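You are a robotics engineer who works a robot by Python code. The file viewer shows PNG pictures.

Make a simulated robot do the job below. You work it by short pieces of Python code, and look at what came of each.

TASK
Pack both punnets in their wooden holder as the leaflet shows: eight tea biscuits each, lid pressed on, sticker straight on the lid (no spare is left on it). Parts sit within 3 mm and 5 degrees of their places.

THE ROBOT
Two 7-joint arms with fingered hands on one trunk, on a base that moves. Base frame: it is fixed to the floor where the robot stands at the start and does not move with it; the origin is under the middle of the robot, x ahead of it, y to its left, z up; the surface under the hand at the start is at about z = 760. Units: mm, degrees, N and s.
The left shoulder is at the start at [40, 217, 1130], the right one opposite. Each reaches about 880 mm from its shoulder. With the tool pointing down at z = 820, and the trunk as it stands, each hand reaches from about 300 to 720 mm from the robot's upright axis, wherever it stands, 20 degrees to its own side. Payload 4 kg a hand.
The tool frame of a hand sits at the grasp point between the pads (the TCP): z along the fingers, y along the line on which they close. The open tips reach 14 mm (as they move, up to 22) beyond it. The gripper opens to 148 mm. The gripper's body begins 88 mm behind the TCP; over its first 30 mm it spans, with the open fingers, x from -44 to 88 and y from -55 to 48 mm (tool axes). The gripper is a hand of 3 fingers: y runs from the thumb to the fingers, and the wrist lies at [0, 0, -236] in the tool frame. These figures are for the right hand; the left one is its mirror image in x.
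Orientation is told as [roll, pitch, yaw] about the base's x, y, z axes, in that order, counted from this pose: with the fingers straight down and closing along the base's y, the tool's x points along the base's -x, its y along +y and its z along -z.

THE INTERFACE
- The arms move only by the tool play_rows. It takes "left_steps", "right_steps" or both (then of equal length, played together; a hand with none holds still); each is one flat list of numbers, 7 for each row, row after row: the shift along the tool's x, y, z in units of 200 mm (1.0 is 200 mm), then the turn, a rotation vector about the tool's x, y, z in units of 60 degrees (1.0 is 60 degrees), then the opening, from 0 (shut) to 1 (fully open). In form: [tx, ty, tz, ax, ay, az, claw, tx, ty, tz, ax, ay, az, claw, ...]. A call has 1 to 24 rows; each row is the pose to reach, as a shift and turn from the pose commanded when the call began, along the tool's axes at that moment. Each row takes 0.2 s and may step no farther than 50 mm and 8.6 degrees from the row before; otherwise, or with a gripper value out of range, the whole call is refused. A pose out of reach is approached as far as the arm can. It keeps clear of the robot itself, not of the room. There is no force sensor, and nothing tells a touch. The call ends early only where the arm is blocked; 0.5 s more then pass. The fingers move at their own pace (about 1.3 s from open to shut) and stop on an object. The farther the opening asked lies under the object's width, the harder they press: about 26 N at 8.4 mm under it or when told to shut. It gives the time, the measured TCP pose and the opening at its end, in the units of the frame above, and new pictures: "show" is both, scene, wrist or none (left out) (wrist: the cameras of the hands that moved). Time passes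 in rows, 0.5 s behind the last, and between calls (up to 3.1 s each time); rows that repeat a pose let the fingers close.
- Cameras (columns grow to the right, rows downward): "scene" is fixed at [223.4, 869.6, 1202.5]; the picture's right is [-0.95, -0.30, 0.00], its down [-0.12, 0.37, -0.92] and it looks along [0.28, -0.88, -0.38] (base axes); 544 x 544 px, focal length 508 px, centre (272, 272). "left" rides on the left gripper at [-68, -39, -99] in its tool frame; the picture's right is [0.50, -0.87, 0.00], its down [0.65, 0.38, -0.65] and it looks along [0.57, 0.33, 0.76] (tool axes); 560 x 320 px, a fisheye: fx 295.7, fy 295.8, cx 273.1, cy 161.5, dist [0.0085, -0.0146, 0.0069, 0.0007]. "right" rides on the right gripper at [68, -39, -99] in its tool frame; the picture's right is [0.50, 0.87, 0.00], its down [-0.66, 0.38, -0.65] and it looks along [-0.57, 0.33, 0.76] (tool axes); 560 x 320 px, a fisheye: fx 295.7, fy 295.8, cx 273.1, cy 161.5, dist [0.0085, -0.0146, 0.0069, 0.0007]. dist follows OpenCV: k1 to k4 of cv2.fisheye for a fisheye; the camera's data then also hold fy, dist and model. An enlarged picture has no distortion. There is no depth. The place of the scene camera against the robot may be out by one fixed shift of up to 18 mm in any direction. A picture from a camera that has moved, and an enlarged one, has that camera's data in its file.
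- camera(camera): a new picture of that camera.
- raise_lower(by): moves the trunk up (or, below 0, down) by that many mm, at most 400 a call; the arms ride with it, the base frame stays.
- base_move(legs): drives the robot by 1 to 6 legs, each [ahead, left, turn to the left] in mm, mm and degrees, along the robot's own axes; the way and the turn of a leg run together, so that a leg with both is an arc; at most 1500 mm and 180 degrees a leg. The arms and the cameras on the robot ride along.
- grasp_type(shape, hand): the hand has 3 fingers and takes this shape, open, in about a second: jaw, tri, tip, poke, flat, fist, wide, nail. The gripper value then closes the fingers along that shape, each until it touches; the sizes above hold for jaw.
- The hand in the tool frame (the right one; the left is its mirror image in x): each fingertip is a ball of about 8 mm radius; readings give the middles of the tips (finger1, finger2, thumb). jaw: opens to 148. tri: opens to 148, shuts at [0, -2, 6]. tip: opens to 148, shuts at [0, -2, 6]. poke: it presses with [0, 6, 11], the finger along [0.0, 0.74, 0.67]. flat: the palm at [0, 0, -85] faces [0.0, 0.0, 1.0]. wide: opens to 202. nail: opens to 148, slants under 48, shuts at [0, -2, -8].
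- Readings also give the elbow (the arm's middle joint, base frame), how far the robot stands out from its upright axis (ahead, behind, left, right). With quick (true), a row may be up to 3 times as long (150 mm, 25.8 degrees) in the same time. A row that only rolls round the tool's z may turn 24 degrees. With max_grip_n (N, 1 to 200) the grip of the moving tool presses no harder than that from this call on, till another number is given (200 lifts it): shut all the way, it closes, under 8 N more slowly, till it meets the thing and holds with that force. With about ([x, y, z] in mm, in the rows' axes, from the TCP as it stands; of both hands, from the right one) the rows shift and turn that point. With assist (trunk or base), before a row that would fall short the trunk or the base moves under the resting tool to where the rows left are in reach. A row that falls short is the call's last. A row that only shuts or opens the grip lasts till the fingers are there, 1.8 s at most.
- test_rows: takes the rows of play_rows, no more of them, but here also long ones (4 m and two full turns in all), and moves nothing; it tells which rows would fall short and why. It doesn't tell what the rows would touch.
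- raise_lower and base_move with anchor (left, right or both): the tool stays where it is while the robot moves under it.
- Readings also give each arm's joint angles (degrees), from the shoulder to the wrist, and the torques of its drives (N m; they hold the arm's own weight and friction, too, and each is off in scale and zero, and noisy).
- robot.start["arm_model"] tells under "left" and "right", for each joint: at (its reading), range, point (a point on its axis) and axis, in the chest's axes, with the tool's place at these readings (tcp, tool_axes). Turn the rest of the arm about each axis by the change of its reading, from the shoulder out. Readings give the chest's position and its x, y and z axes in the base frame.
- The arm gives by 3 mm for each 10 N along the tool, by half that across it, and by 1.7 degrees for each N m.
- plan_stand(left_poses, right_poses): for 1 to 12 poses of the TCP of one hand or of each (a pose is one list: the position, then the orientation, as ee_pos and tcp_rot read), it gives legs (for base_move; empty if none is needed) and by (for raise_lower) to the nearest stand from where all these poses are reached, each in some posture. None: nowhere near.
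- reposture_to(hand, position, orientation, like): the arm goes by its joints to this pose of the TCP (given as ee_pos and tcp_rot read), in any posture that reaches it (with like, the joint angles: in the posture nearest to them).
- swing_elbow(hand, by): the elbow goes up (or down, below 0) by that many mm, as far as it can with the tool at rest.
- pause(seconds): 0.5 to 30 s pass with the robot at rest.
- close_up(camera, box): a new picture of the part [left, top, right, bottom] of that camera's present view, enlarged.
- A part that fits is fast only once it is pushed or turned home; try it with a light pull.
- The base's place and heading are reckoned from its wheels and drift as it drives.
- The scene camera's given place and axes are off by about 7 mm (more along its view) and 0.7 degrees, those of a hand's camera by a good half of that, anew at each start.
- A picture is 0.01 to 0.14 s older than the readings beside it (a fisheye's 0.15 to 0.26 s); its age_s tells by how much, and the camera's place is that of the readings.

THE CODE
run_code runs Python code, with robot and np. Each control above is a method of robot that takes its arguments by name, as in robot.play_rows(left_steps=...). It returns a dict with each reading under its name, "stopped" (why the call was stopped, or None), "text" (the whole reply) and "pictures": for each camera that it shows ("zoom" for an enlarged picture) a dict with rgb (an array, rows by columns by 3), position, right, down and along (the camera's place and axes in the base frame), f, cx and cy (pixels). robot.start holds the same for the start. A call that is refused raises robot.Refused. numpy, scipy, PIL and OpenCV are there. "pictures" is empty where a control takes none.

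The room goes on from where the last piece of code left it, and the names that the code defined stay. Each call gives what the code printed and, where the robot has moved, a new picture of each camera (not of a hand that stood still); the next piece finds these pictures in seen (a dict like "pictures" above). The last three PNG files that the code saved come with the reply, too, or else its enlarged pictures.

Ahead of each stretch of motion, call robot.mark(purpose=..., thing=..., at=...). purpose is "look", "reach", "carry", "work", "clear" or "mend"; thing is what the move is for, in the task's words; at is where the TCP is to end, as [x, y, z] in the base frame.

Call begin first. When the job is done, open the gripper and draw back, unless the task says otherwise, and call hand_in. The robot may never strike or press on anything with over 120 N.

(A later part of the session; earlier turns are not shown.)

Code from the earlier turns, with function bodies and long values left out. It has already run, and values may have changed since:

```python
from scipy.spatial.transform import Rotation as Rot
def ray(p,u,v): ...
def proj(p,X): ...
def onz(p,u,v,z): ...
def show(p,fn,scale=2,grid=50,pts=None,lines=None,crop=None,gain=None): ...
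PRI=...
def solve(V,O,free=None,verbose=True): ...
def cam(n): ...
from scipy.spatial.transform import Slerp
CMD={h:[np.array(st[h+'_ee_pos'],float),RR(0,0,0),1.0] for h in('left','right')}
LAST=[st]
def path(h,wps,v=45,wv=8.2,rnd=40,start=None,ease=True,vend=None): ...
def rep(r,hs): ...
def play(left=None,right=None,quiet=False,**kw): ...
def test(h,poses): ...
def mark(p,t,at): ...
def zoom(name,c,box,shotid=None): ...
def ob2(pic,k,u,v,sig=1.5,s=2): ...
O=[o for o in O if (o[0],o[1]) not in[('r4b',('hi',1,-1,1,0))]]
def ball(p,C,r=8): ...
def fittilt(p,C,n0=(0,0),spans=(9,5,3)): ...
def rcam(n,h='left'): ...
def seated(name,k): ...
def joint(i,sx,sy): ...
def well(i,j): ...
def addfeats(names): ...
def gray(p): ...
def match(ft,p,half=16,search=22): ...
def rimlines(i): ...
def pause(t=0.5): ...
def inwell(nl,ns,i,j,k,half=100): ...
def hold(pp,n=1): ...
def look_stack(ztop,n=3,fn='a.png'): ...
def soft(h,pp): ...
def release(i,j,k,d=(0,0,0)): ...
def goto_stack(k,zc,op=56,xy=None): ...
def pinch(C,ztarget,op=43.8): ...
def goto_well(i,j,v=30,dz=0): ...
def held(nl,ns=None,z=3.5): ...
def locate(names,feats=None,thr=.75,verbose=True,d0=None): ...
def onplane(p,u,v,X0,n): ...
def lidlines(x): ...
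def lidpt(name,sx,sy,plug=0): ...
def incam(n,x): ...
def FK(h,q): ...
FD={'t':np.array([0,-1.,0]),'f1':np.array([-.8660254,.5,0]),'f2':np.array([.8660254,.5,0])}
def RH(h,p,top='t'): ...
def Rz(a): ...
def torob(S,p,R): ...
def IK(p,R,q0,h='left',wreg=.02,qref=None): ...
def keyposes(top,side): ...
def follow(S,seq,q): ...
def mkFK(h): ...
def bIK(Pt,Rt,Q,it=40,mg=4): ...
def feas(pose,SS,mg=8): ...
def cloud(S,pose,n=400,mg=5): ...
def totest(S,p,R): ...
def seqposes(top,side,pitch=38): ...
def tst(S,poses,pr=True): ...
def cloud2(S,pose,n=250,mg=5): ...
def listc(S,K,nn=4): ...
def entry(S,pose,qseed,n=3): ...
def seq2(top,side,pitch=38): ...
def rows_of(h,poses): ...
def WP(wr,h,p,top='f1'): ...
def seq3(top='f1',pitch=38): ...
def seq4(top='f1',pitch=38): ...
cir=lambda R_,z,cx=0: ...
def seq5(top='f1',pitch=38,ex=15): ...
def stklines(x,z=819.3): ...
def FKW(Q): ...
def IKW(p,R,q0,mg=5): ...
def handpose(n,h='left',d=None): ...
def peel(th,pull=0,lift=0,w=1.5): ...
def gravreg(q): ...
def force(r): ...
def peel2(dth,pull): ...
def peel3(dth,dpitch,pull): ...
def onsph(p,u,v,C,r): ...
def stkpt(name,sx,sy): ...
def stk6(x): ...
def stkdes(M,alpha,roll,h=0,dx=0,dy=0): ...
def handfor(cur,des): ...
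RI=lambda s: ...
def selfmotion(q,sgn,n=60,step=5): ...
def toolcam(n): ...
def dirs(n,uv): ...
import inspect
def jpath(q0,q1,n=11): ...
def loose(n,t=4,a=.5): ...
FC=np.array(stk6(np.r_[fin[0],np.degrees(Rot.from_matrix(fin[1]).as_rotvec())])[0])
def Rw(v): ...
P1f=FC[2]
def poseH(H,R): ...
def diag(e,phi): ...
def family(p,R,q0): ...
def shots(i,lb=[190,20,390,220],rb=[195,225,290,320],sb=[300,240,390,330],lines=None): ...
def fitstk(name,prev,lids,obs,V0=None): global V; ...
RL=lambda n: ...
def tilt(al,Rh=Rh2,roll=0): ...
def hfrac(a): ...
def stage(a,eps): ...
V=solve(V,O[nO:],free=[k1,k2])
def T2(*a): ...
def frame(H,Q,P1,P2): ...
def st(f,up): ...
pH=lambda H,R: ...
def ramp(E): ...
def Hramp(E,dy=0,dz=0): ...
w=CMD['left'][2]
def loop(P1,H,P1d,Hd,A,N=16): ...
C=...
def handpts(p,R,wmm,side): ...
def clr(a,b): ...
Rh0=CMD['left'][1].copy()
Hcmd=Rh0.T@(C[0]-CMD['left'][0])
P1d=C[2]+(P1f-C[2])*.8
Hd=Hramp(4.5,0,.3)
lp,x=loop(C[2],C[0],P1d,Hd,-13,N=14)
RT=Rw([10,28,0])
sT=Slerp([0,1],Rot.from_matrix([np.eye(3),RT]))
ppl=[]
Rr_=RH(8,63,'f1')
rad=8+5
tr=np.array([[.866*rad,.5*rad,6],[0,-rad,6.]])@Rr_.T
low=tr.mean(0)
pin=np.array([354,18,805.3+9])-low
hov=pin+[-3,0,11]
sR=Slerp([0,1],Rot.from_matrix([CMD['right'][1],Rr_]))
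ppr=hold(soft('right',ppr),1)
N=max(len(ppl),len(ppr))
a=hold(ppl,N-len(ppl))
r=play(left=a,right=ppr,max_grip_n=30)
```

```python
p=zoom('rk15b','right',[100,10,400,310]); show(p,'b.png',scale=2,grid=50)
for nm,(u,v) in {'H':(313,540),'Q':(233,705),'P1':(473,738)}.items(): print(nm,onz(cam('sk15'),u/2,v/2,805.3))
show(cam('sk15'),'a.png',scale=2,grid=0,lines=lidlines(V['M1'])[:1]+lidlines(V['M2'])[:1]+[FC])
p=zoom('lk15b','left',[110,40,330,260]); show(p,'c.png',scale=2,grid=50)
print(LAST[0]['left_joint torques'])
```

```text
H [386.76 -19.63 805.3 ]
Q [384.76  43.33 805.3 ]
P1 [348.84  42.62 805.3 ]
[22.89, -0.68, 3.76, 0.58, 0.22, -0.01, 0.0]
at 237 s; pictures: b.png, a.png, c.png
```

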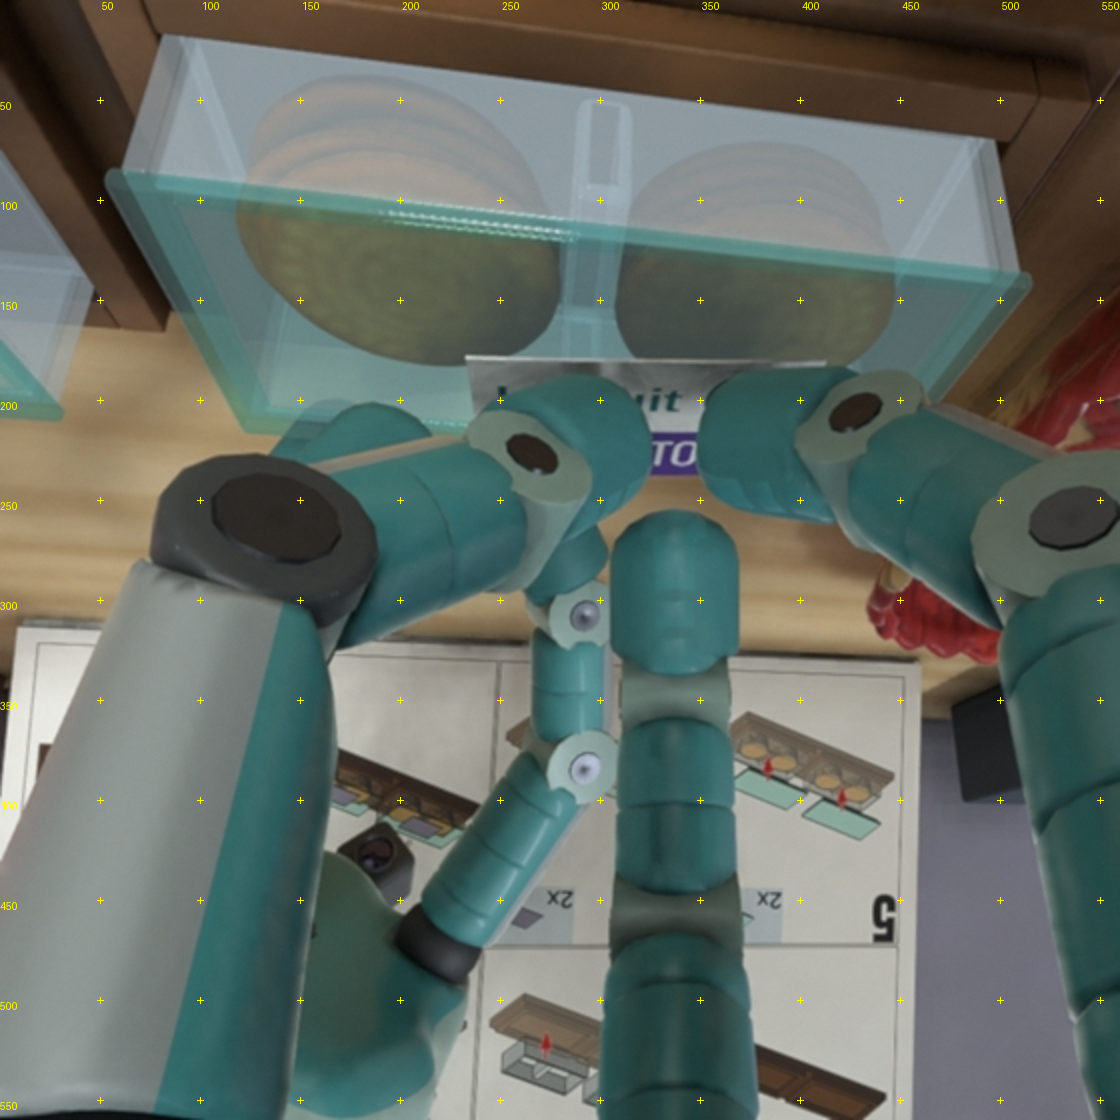

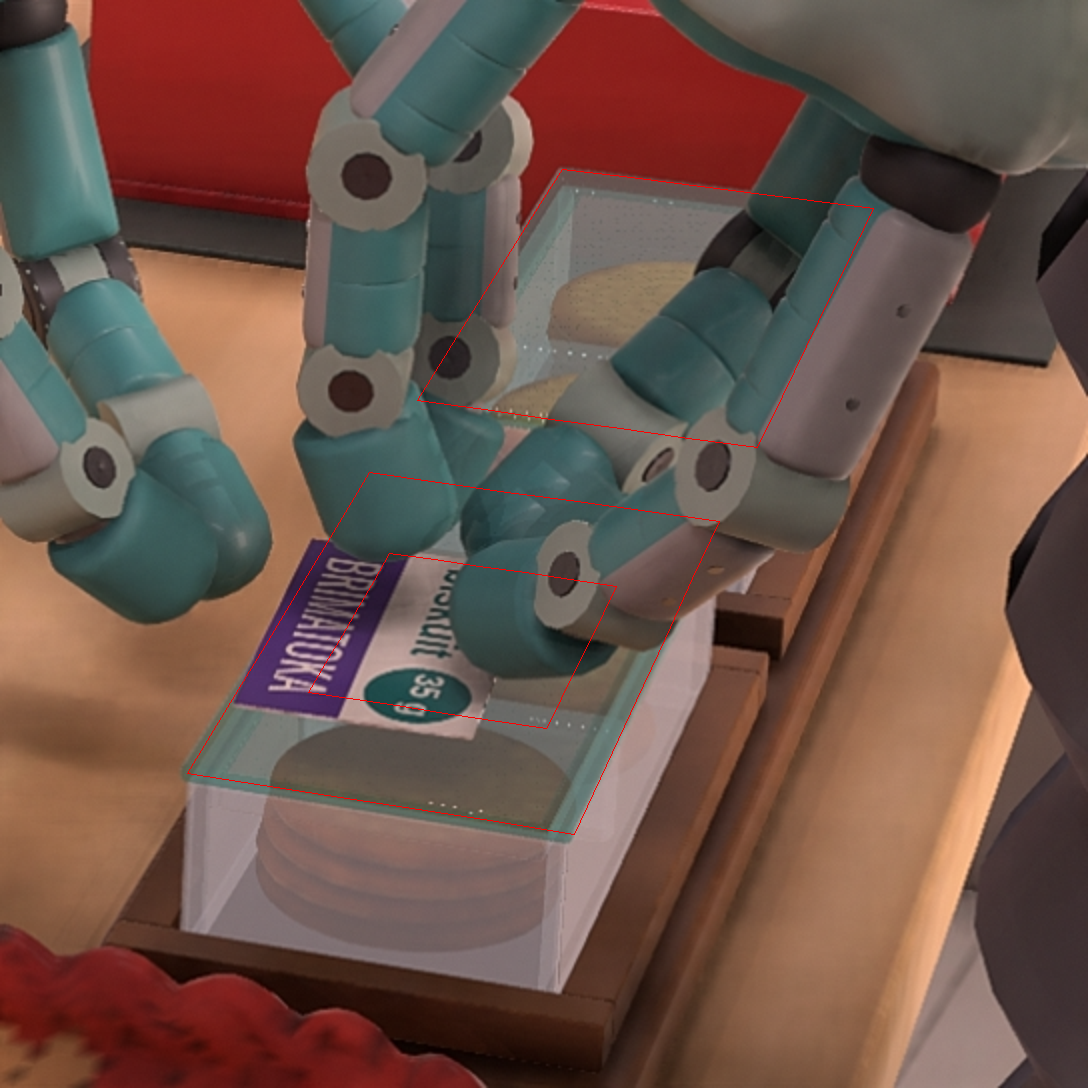

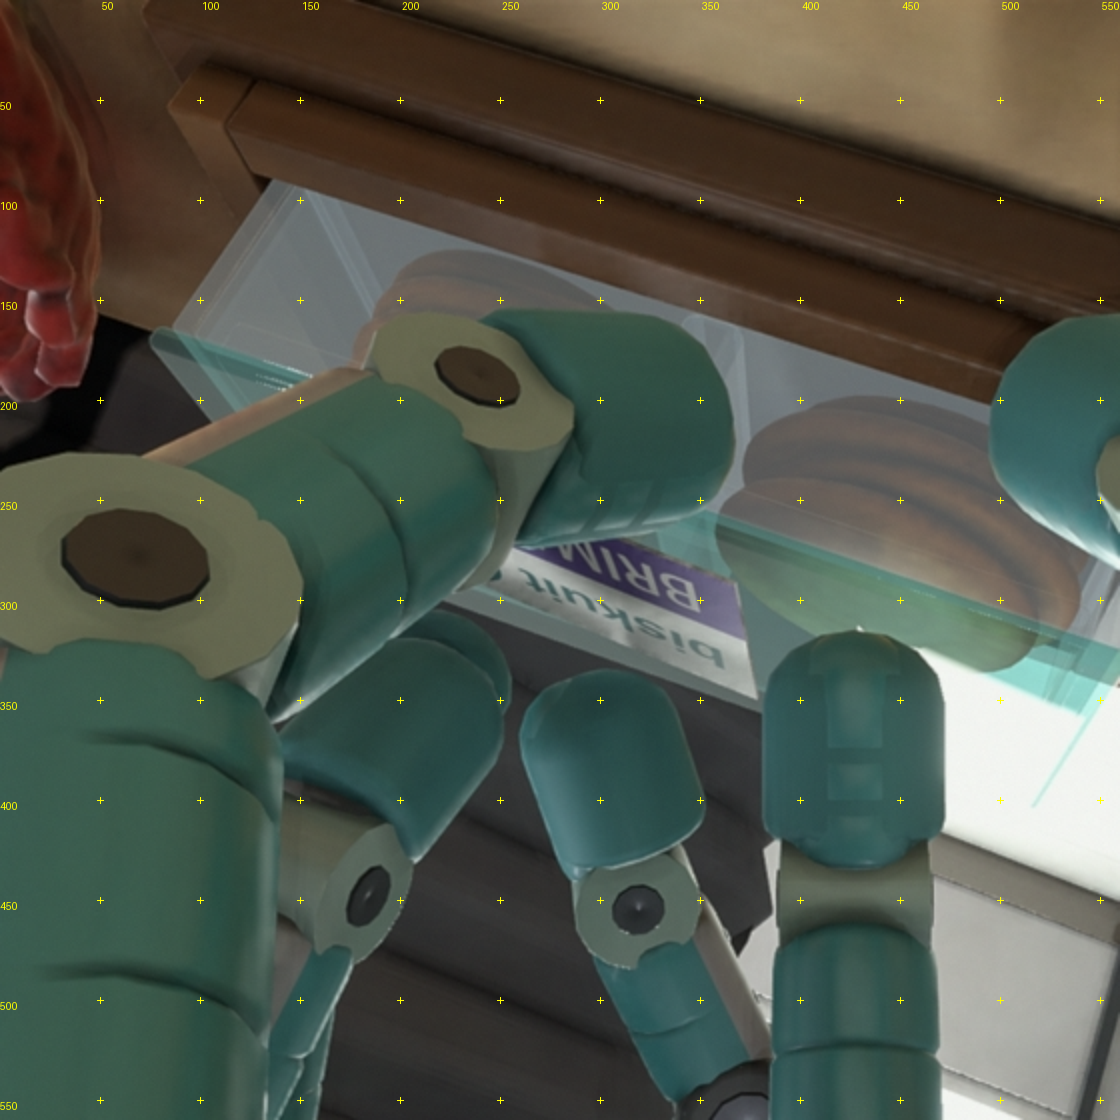

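```python
nO=len(O)
V['M1b']=V['M1'].copy(); PRI['M1b']=(V['M1'].copy(),np.array([1,1,.5,.7,.5,.7]))
for pic,nm,sx,sy,u,v in [('rk15b','M1b',-1,-1,105,180),('rk15b','M1b',-1,1,1033,284),('rk15b','M1b',1,-1,243,431),('rk15b','M2',1,1,61,420),
   ('lk15b','M1b',1,1,149,341),('lk15','M1b',1,-1,762,653),('lk15','M1b',-1,-1,683,772),('lk15','M2',1,1,1006,735),('lk15','M2',-1,1,858,833),
   ('sk15','M1b',1,1,183,770),('sk15','M1b',-1,1,571,831)]: ob2(pic,lidpt(nm,sx,sy),u,v,1.5)
k1,k2=loose('rk15',4,.3),loose('lk15',4,.3); V=solve(V,O[nO:],free=[k1,k2,'M1b']); print(V['M1'])
print('P2',T2(('rk15b',466,356),('lk15b',757,699)))
print('P1',T2(('rk15b',826,361),('sk15',473,738)))
print('H',T2(('sk15',313,540),('lk15b',733,579)))
show(cam('rk15b'),'b.png',scale=2,grid=0,lines=lidlines(V['M1b'])[:1]+[FC])
show(cam('lk15b'),'c.png',scale=2,grid=0,lines=lidlines(V['M1b'])[:1]+[FC])
```

```text
cost 4.75189719860622 11
M1b [356.64   7.14 804.52  -0.     0.07  -1.66] +- [0.33 0.38 0.25 0.2  0.33 0.25]
n_tr236.7 [ 2.2  -0.63  1.43  0.04 -0.12  0.08] +- [0.92 0.74 0.59 0.28 0.26 0.21]
n_tl236.7 [-4.06 -0.69  3.11  0.05  0.1   0.18] +- [0.91 0.72 0.57 0.25 0.27 0.19]
[356.75   8.46 804.61  -0.     0.    -0.82]
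P2 (array([348.74, -10.34, 809.77]), [0.1, 0.1])
P1 (array([348.83,  43.14, 805.66]), [0.1, 0.1])
H (array([384.88,  -9.77, 809.55]), [0.2, 0.2])
at 237 s; pictures: b.png, c.png
```

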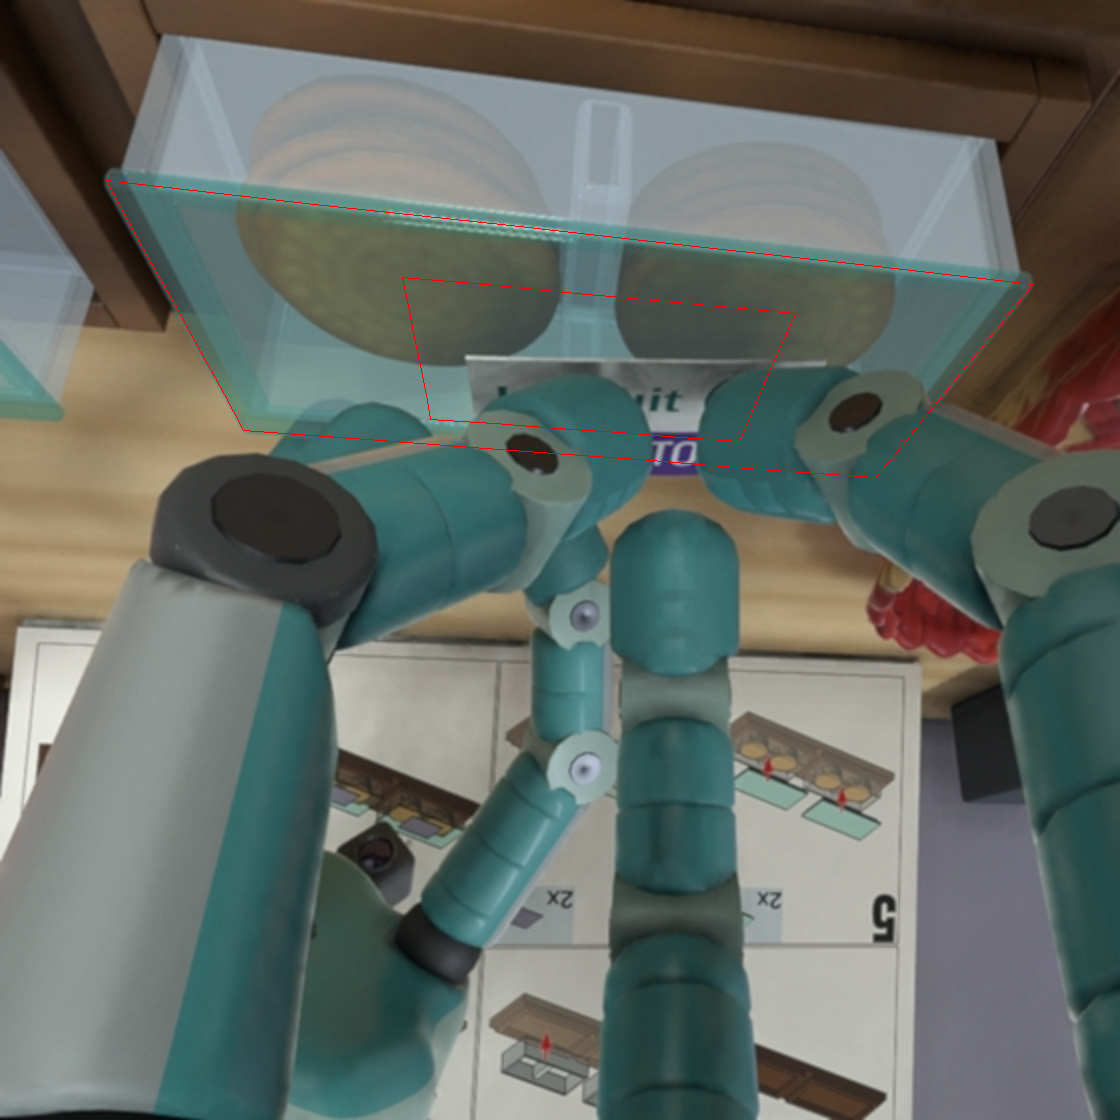

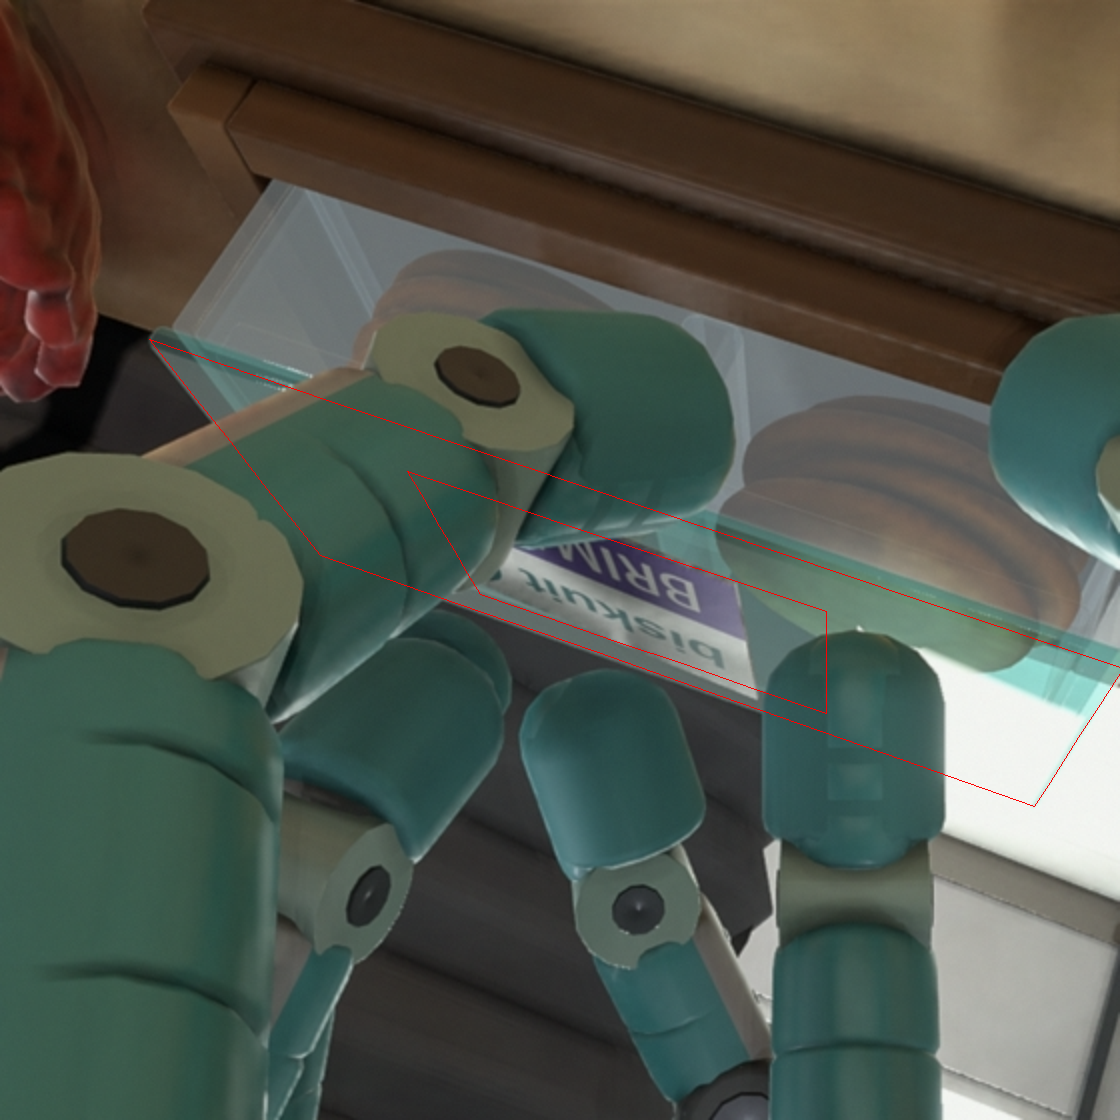

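```python
p=zoom('rk15c','right',[200,75,345,135]); show(p,'b.png',scale=2,grid=50); print(p['rgb'].shape)
c=cam('rk15c'); g=p['rgb'].astype(float)
a0=proj(c,np.array([[348.74,-10.34,809.77],[348.83,43.14,805.66]])); print(a0)
red=g[...,0]
for u in np.linspace(a0[0,0]+4,a0[1,0]-4,14):
    v0=np.interp(u,a0[:,0],a0[:,1]); iu=int(round(u)); vs=np.arange(int(v0)-9,int(v0)+9); col=red[vs,iu-1:iu+2].mean(1); d=np.diff(col); k=np.argmax(d)
    kk=np.clip(k,1,len(d)-2); off=.5*(d[kk-1]-d[kk+1])/(d[kk-1]-2*d[kk]+d[kk+1]); v=vs[kk]+1+off
    o,dd=ray(c,iu+.5,v); t=(348.8-o[0])/dd[0]; print((o+t*dd).round(2))
p=zoom('sk15c','scene',[310,272,355,317]); show(p,'a.png',scale=2,grid=0)
```

```text
(560, 560, 3)
[[ 39.85 234.85]
 [486.2  239.8 ]]
[348.8   -9.83 809.63]
[348.8   -5.96 809.37]
[348.8   -2.18 809.17]
[348.8    1.75 808.92]
[348.8    5.71 808.63]
[348.8    9.59 808.34]
[348.8   13.62 808.04]
[348.8   17.69 807.72]
[348.8   21.8  807.46]
[348.8   25.82 807.19]
[348.8   30.   806.74]
[348.8   34.23 806.29]
[348.8   38.37 805.84]
[348.8   42.69 805.35]
at 237 s; pictures: b.png, a.png
```

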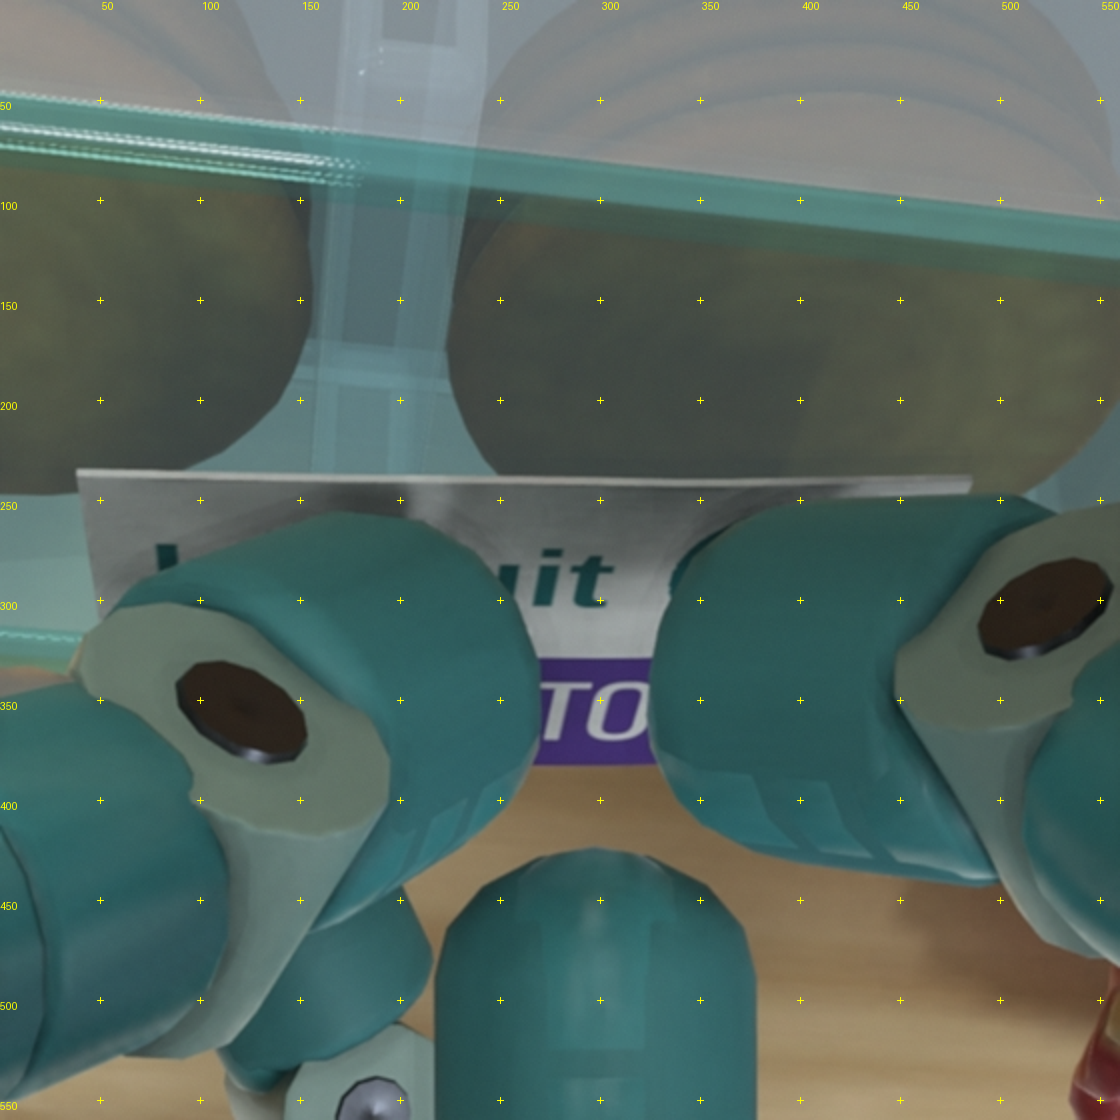

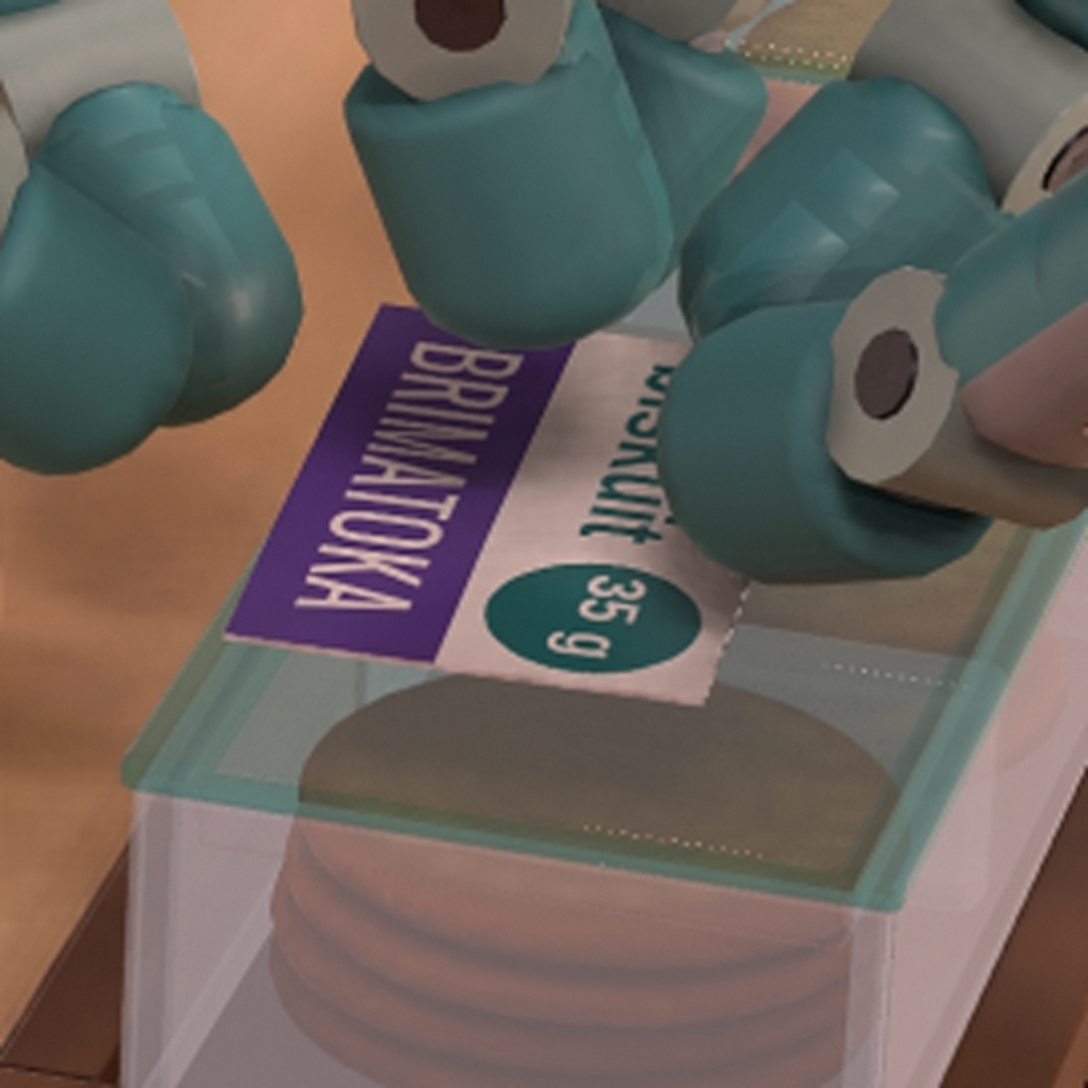

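```python
FD['mx']=np.array([-1.,0,0]); FD['px']=np.array([1.,0,0])
Rst=RH(95,62,'mx'); p0=CMD['left'][0]; sL=Slerp([0,1],Rot.from_matrix([CMD['left'][1],Rst]))
stg=np.array([415,-105,885.])
pp=path('left',[(p0+[5,-3,14],None,None),(p0+[22,-35,42],sL(.35).as_matrix(),None),(stg,Rst,None)],v=30,rnd=15)
Rh_=handpts(CMD['right'][0],CMD['right'][1],10,'right')
print(len(pp),[round(clr(handpts(l[0]+[-3,3,-1],l[1],30,'left'),Rh_)) for l in pp], clr(handpts(stg,Rst,148,'left'),Rh_), (handpts(stg,Rst,148,'left')[:,2]-handpts(stg,Rst,148,'left')[:,3]).min())
r=test('left',pp); assert 'every row' in r['text']
mark('mend','sticker 1, stuck off centre: getting a nail under its raised end',stg)
r=play(left=pp)
r=robot.grasp_type(shape='nail',hand='left'); LAST[0]=r; CMD['left'][2]=1.0; rep(r,['left'])
```

```text
11 [19, 31, 39, 43, 46, 50, 54, 60, 60, 62, 63] 14.374635335398949 836.8641998262948
every row is in reach
left fingertips at the last pose, as now bent (base frame): [[402.0, -85.0, 889.0], [404.0, -121.0, 870.0], [438.0, -100.0, 880.0]]
left t 240.2 pos [415.3, -105.5, 885.3] err [ 0.3 -0.5  0.3] rot [0.0, -28.0, 94.9] w 31.1 tips [[-20.8, 11.1, 6.1], [20.3, 12.9, 6.2], [0.0, -23.1, 5.4]] q [94.2, -6.2, -111.0, 48.5, -115.1, 131.3, 53.3] elb [423.8, 63.3, 1145.8]
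left t 241.1 pos [415.3, -105.3, 885.2] err [ 0.3 -0.3  0.2] rot [0.0, -28.0, 94.9] w 139.1 tips [[-70.0, 39.2, 6.2], [70.5, 40.0, 6.5], [-0.1, -80.2, 6.7]] q [94.2, -6.2, -111.0, 48.5, -115.1, 131.3, 53.4] elb [423.7, 59.8, 1144.5]
at 241 s; pictures: scene, left
```

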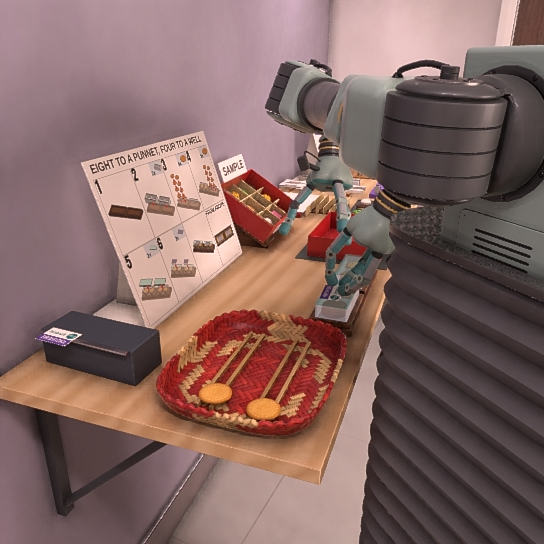

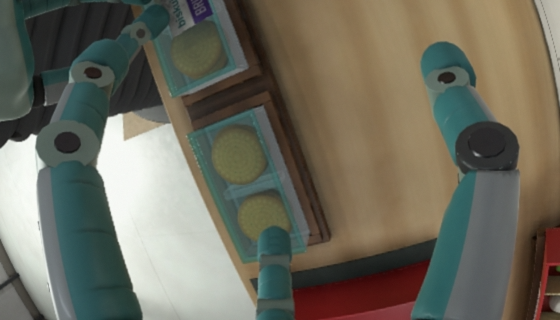

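```python
st2=np.array([405,-75,862.])
pp=path('left',[(st2,None,22)],v=7); print(len(pp))
mark('mend','sticker 1, stuck off centre: getting a nail under its raised end',st2)
r=play(left=hold(pp,1))
p=zoom('sk16','scene',[290,235,380,325]); show(p,'a.png',scale=2,grid=50)
p=zoom('lk16','left',[150,10,410,270]); show(p,'b.png',scale=2,grid=50)
p=zoom('rk16','right',[60,40,340,320]); show(p,'c.png',scale=2,grid=50)
```

```text
8
left t 244.2 pos [406.1, -74.9, 861.1] err [ 1.1  0.1 -0.9] rot [0.0, -28.0, 94.9] w 21.8 tips [[-13.6, 7.6, -9.2], [14.4, 8.3, -9.1], [0.3, -19.2, -8.4]] q [90.7, 0.4, -105.4, 62.6, -119.0, 128.8, 64.1] elb [454.9, 90.2, 1130.3]
at 244 s; pictures: scene, left, a.png, b.png, c.png
```

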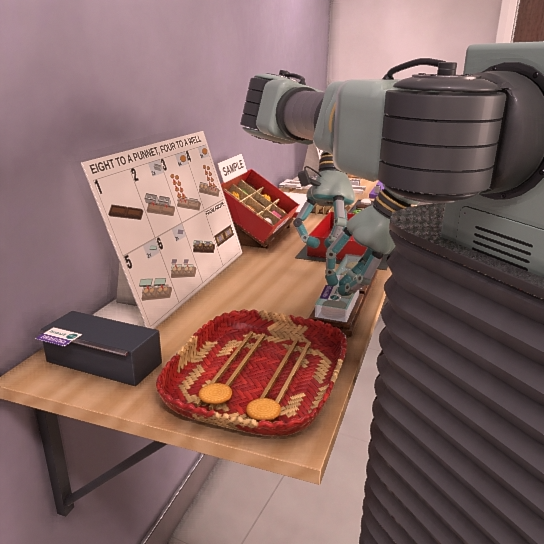

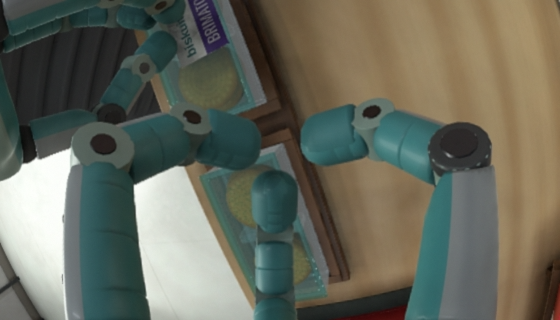

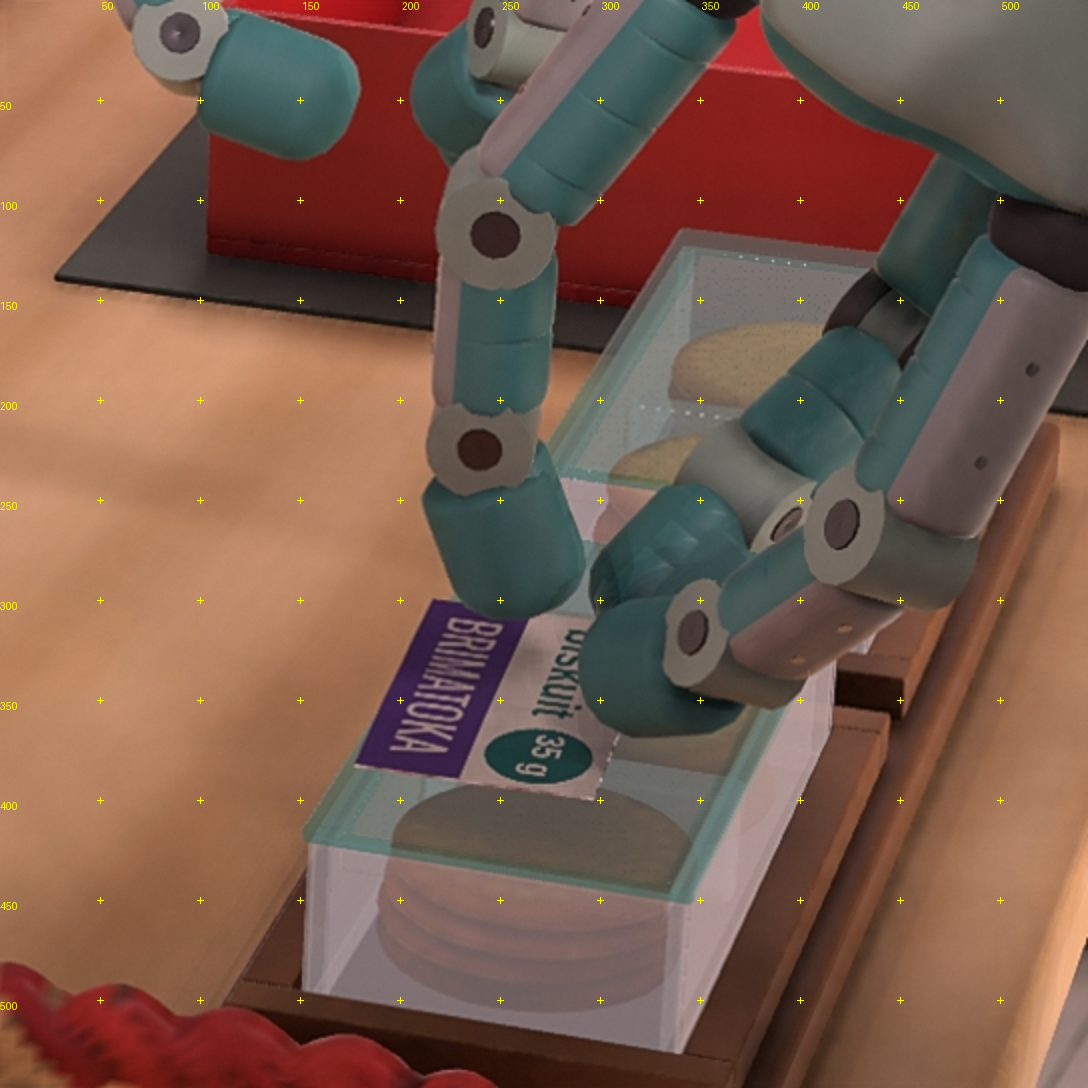

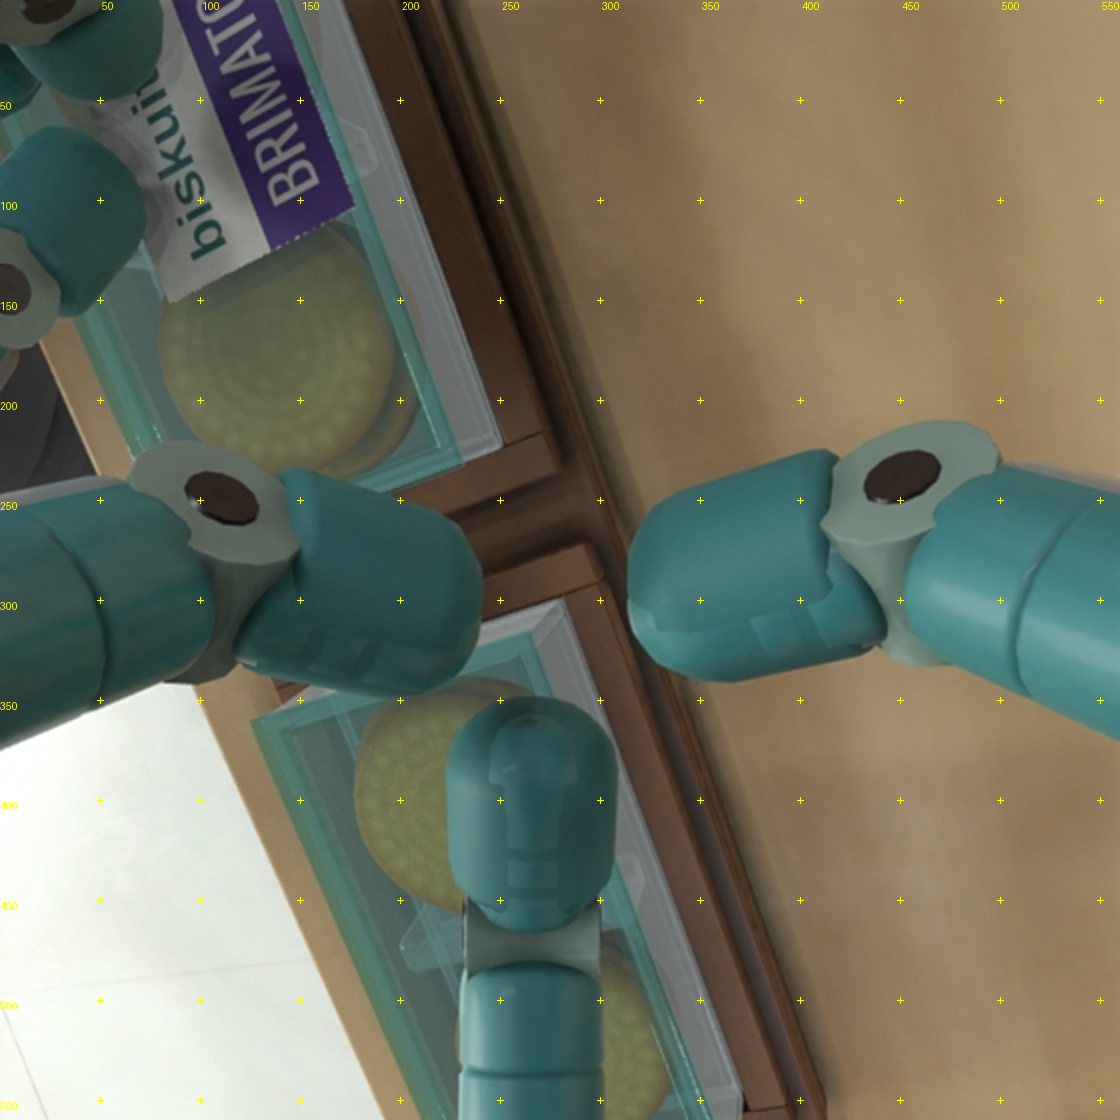

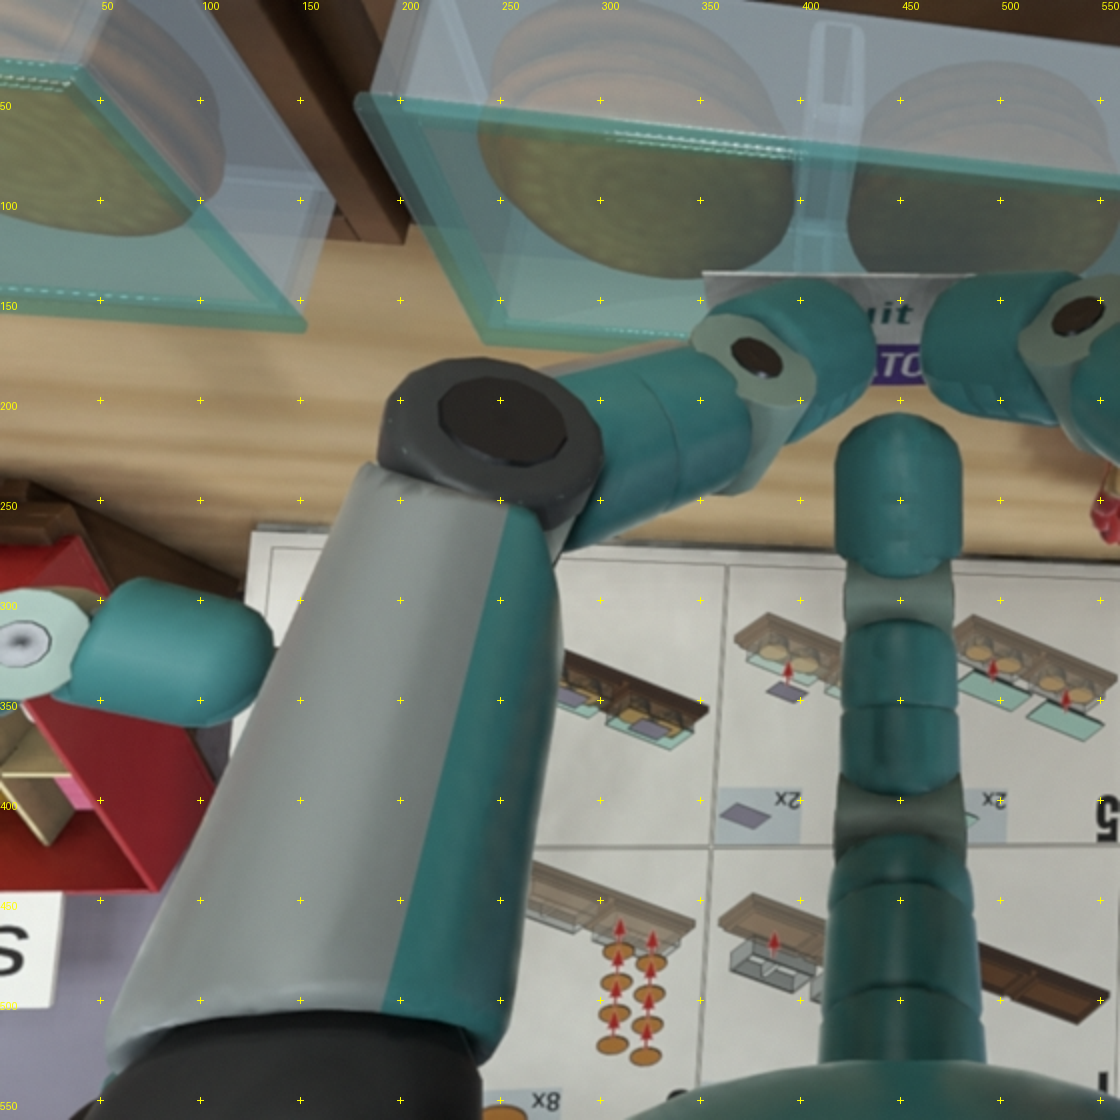

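```python
h15,R15=handpose('lk15'); t2=h15+R15@np.array([20.3,12.9,6.2]); print('finger2 centre at lid contact',t2,'above lid',t2[2]-804.55, 'down dir in tool',R15.T@[0,0,-1.])
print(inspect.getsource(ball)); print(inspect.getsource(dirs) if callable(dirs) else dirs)
p=zoom('sk16b','scene',[290,225,335,270]); 
nO=len(O)
V['M1c']=V['M1b'].copy(); PRI['M1c']=(V['M1b'].copy(),np.array([1,1,.3,.3,.3,.7]))
for pic,nm,sx,sy,u,v in [('rk16','M1c',-1,-1,354,104),('rk16','M1c',1,-1,484,344),('rk16','M2',1,1,306,332),('rk16','M2',-1,1,86,76),
   ('lk16','M1c',1,-1,452,469),('lk16','M2',-1,1,250,721),('lk16','M2',1,1,531,632),
   ('sk16','M1c',1,1,303,830),('sk16','M1c',-1,1,692,894)]: ob2(pic,lidpt(nm,sx,sy),u,v,1.5)
k1,k2=loose('rk16',4,.3),loose('lk16',4,.3); V=solve(V,O[nO:],free=[k1,k2,'M1c'])
print('P2',T2(('rk16',702,271),('lk16',169,303)))
print('H',T2(('sk16',432,599),('lk16',355,207)))
h16,R16=handpose('lk16'); print(h16,h16-CMD['left'][0]); tp=np.array(LAST[0]['left_fingertips'])@R16.T+h16; print(tp)
def circ(c,cc,r):
    d=cc-c['position']; d/=np.linalg.norm(d); a=np.cross(d,[0,0,1.]); a/=np.linalg.norm(a); b=np.cross(d,a); t=np.linspace(0,2*np.pi,25)[:,None]; return cc+r*(a*np.cos(t)+b*np.sin(t))
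show(cam('sk16b'),'a.png',scale=2,grid=0,lines=[circ(cam('sk16b'),t,8) for t in tp])
show(cam('lk16'),'b.png',scale=2,grid=0,lines=[circ(cam('lk16'),t,8) for t in tp]+lidlines(V['M1c'])[:1])
show(cam('rk16'),'c.png',scale=2,grid=0,lines=[circ(cam('rk16'),t,8) for t in tp]+lidlines(V['M1c'])[:1])
```

```text
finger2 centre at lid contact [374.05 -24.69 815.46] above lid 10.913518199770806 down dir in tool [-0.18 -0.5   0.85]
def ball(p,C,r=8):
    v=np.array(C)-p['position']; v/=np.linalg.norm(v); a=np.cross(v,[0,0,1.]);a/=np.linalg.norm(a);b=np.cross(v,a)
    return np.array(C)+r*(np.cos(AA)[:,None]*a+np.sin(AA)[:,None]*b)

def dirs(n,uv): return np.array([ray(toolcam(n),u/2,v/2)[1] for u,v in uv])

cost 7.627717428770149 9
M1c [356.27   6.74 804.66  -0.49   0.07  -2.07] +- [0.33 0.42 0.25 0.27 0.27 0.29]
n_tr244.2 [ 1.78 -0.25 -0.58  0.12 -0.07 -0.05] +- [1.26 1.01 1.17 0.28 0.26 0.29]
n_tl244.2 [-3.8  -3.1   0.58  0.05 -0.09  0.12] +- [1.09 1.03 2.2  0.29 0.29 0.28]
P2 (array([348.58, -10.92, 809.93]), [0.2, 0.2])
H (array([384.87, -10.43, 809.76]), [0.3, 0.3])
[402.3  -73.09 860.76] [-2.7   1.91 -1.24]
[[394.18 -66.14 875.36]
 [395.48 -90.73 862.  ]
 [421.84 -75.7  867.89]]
at 244 s; pictures: a.png, b.png, c.png
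```

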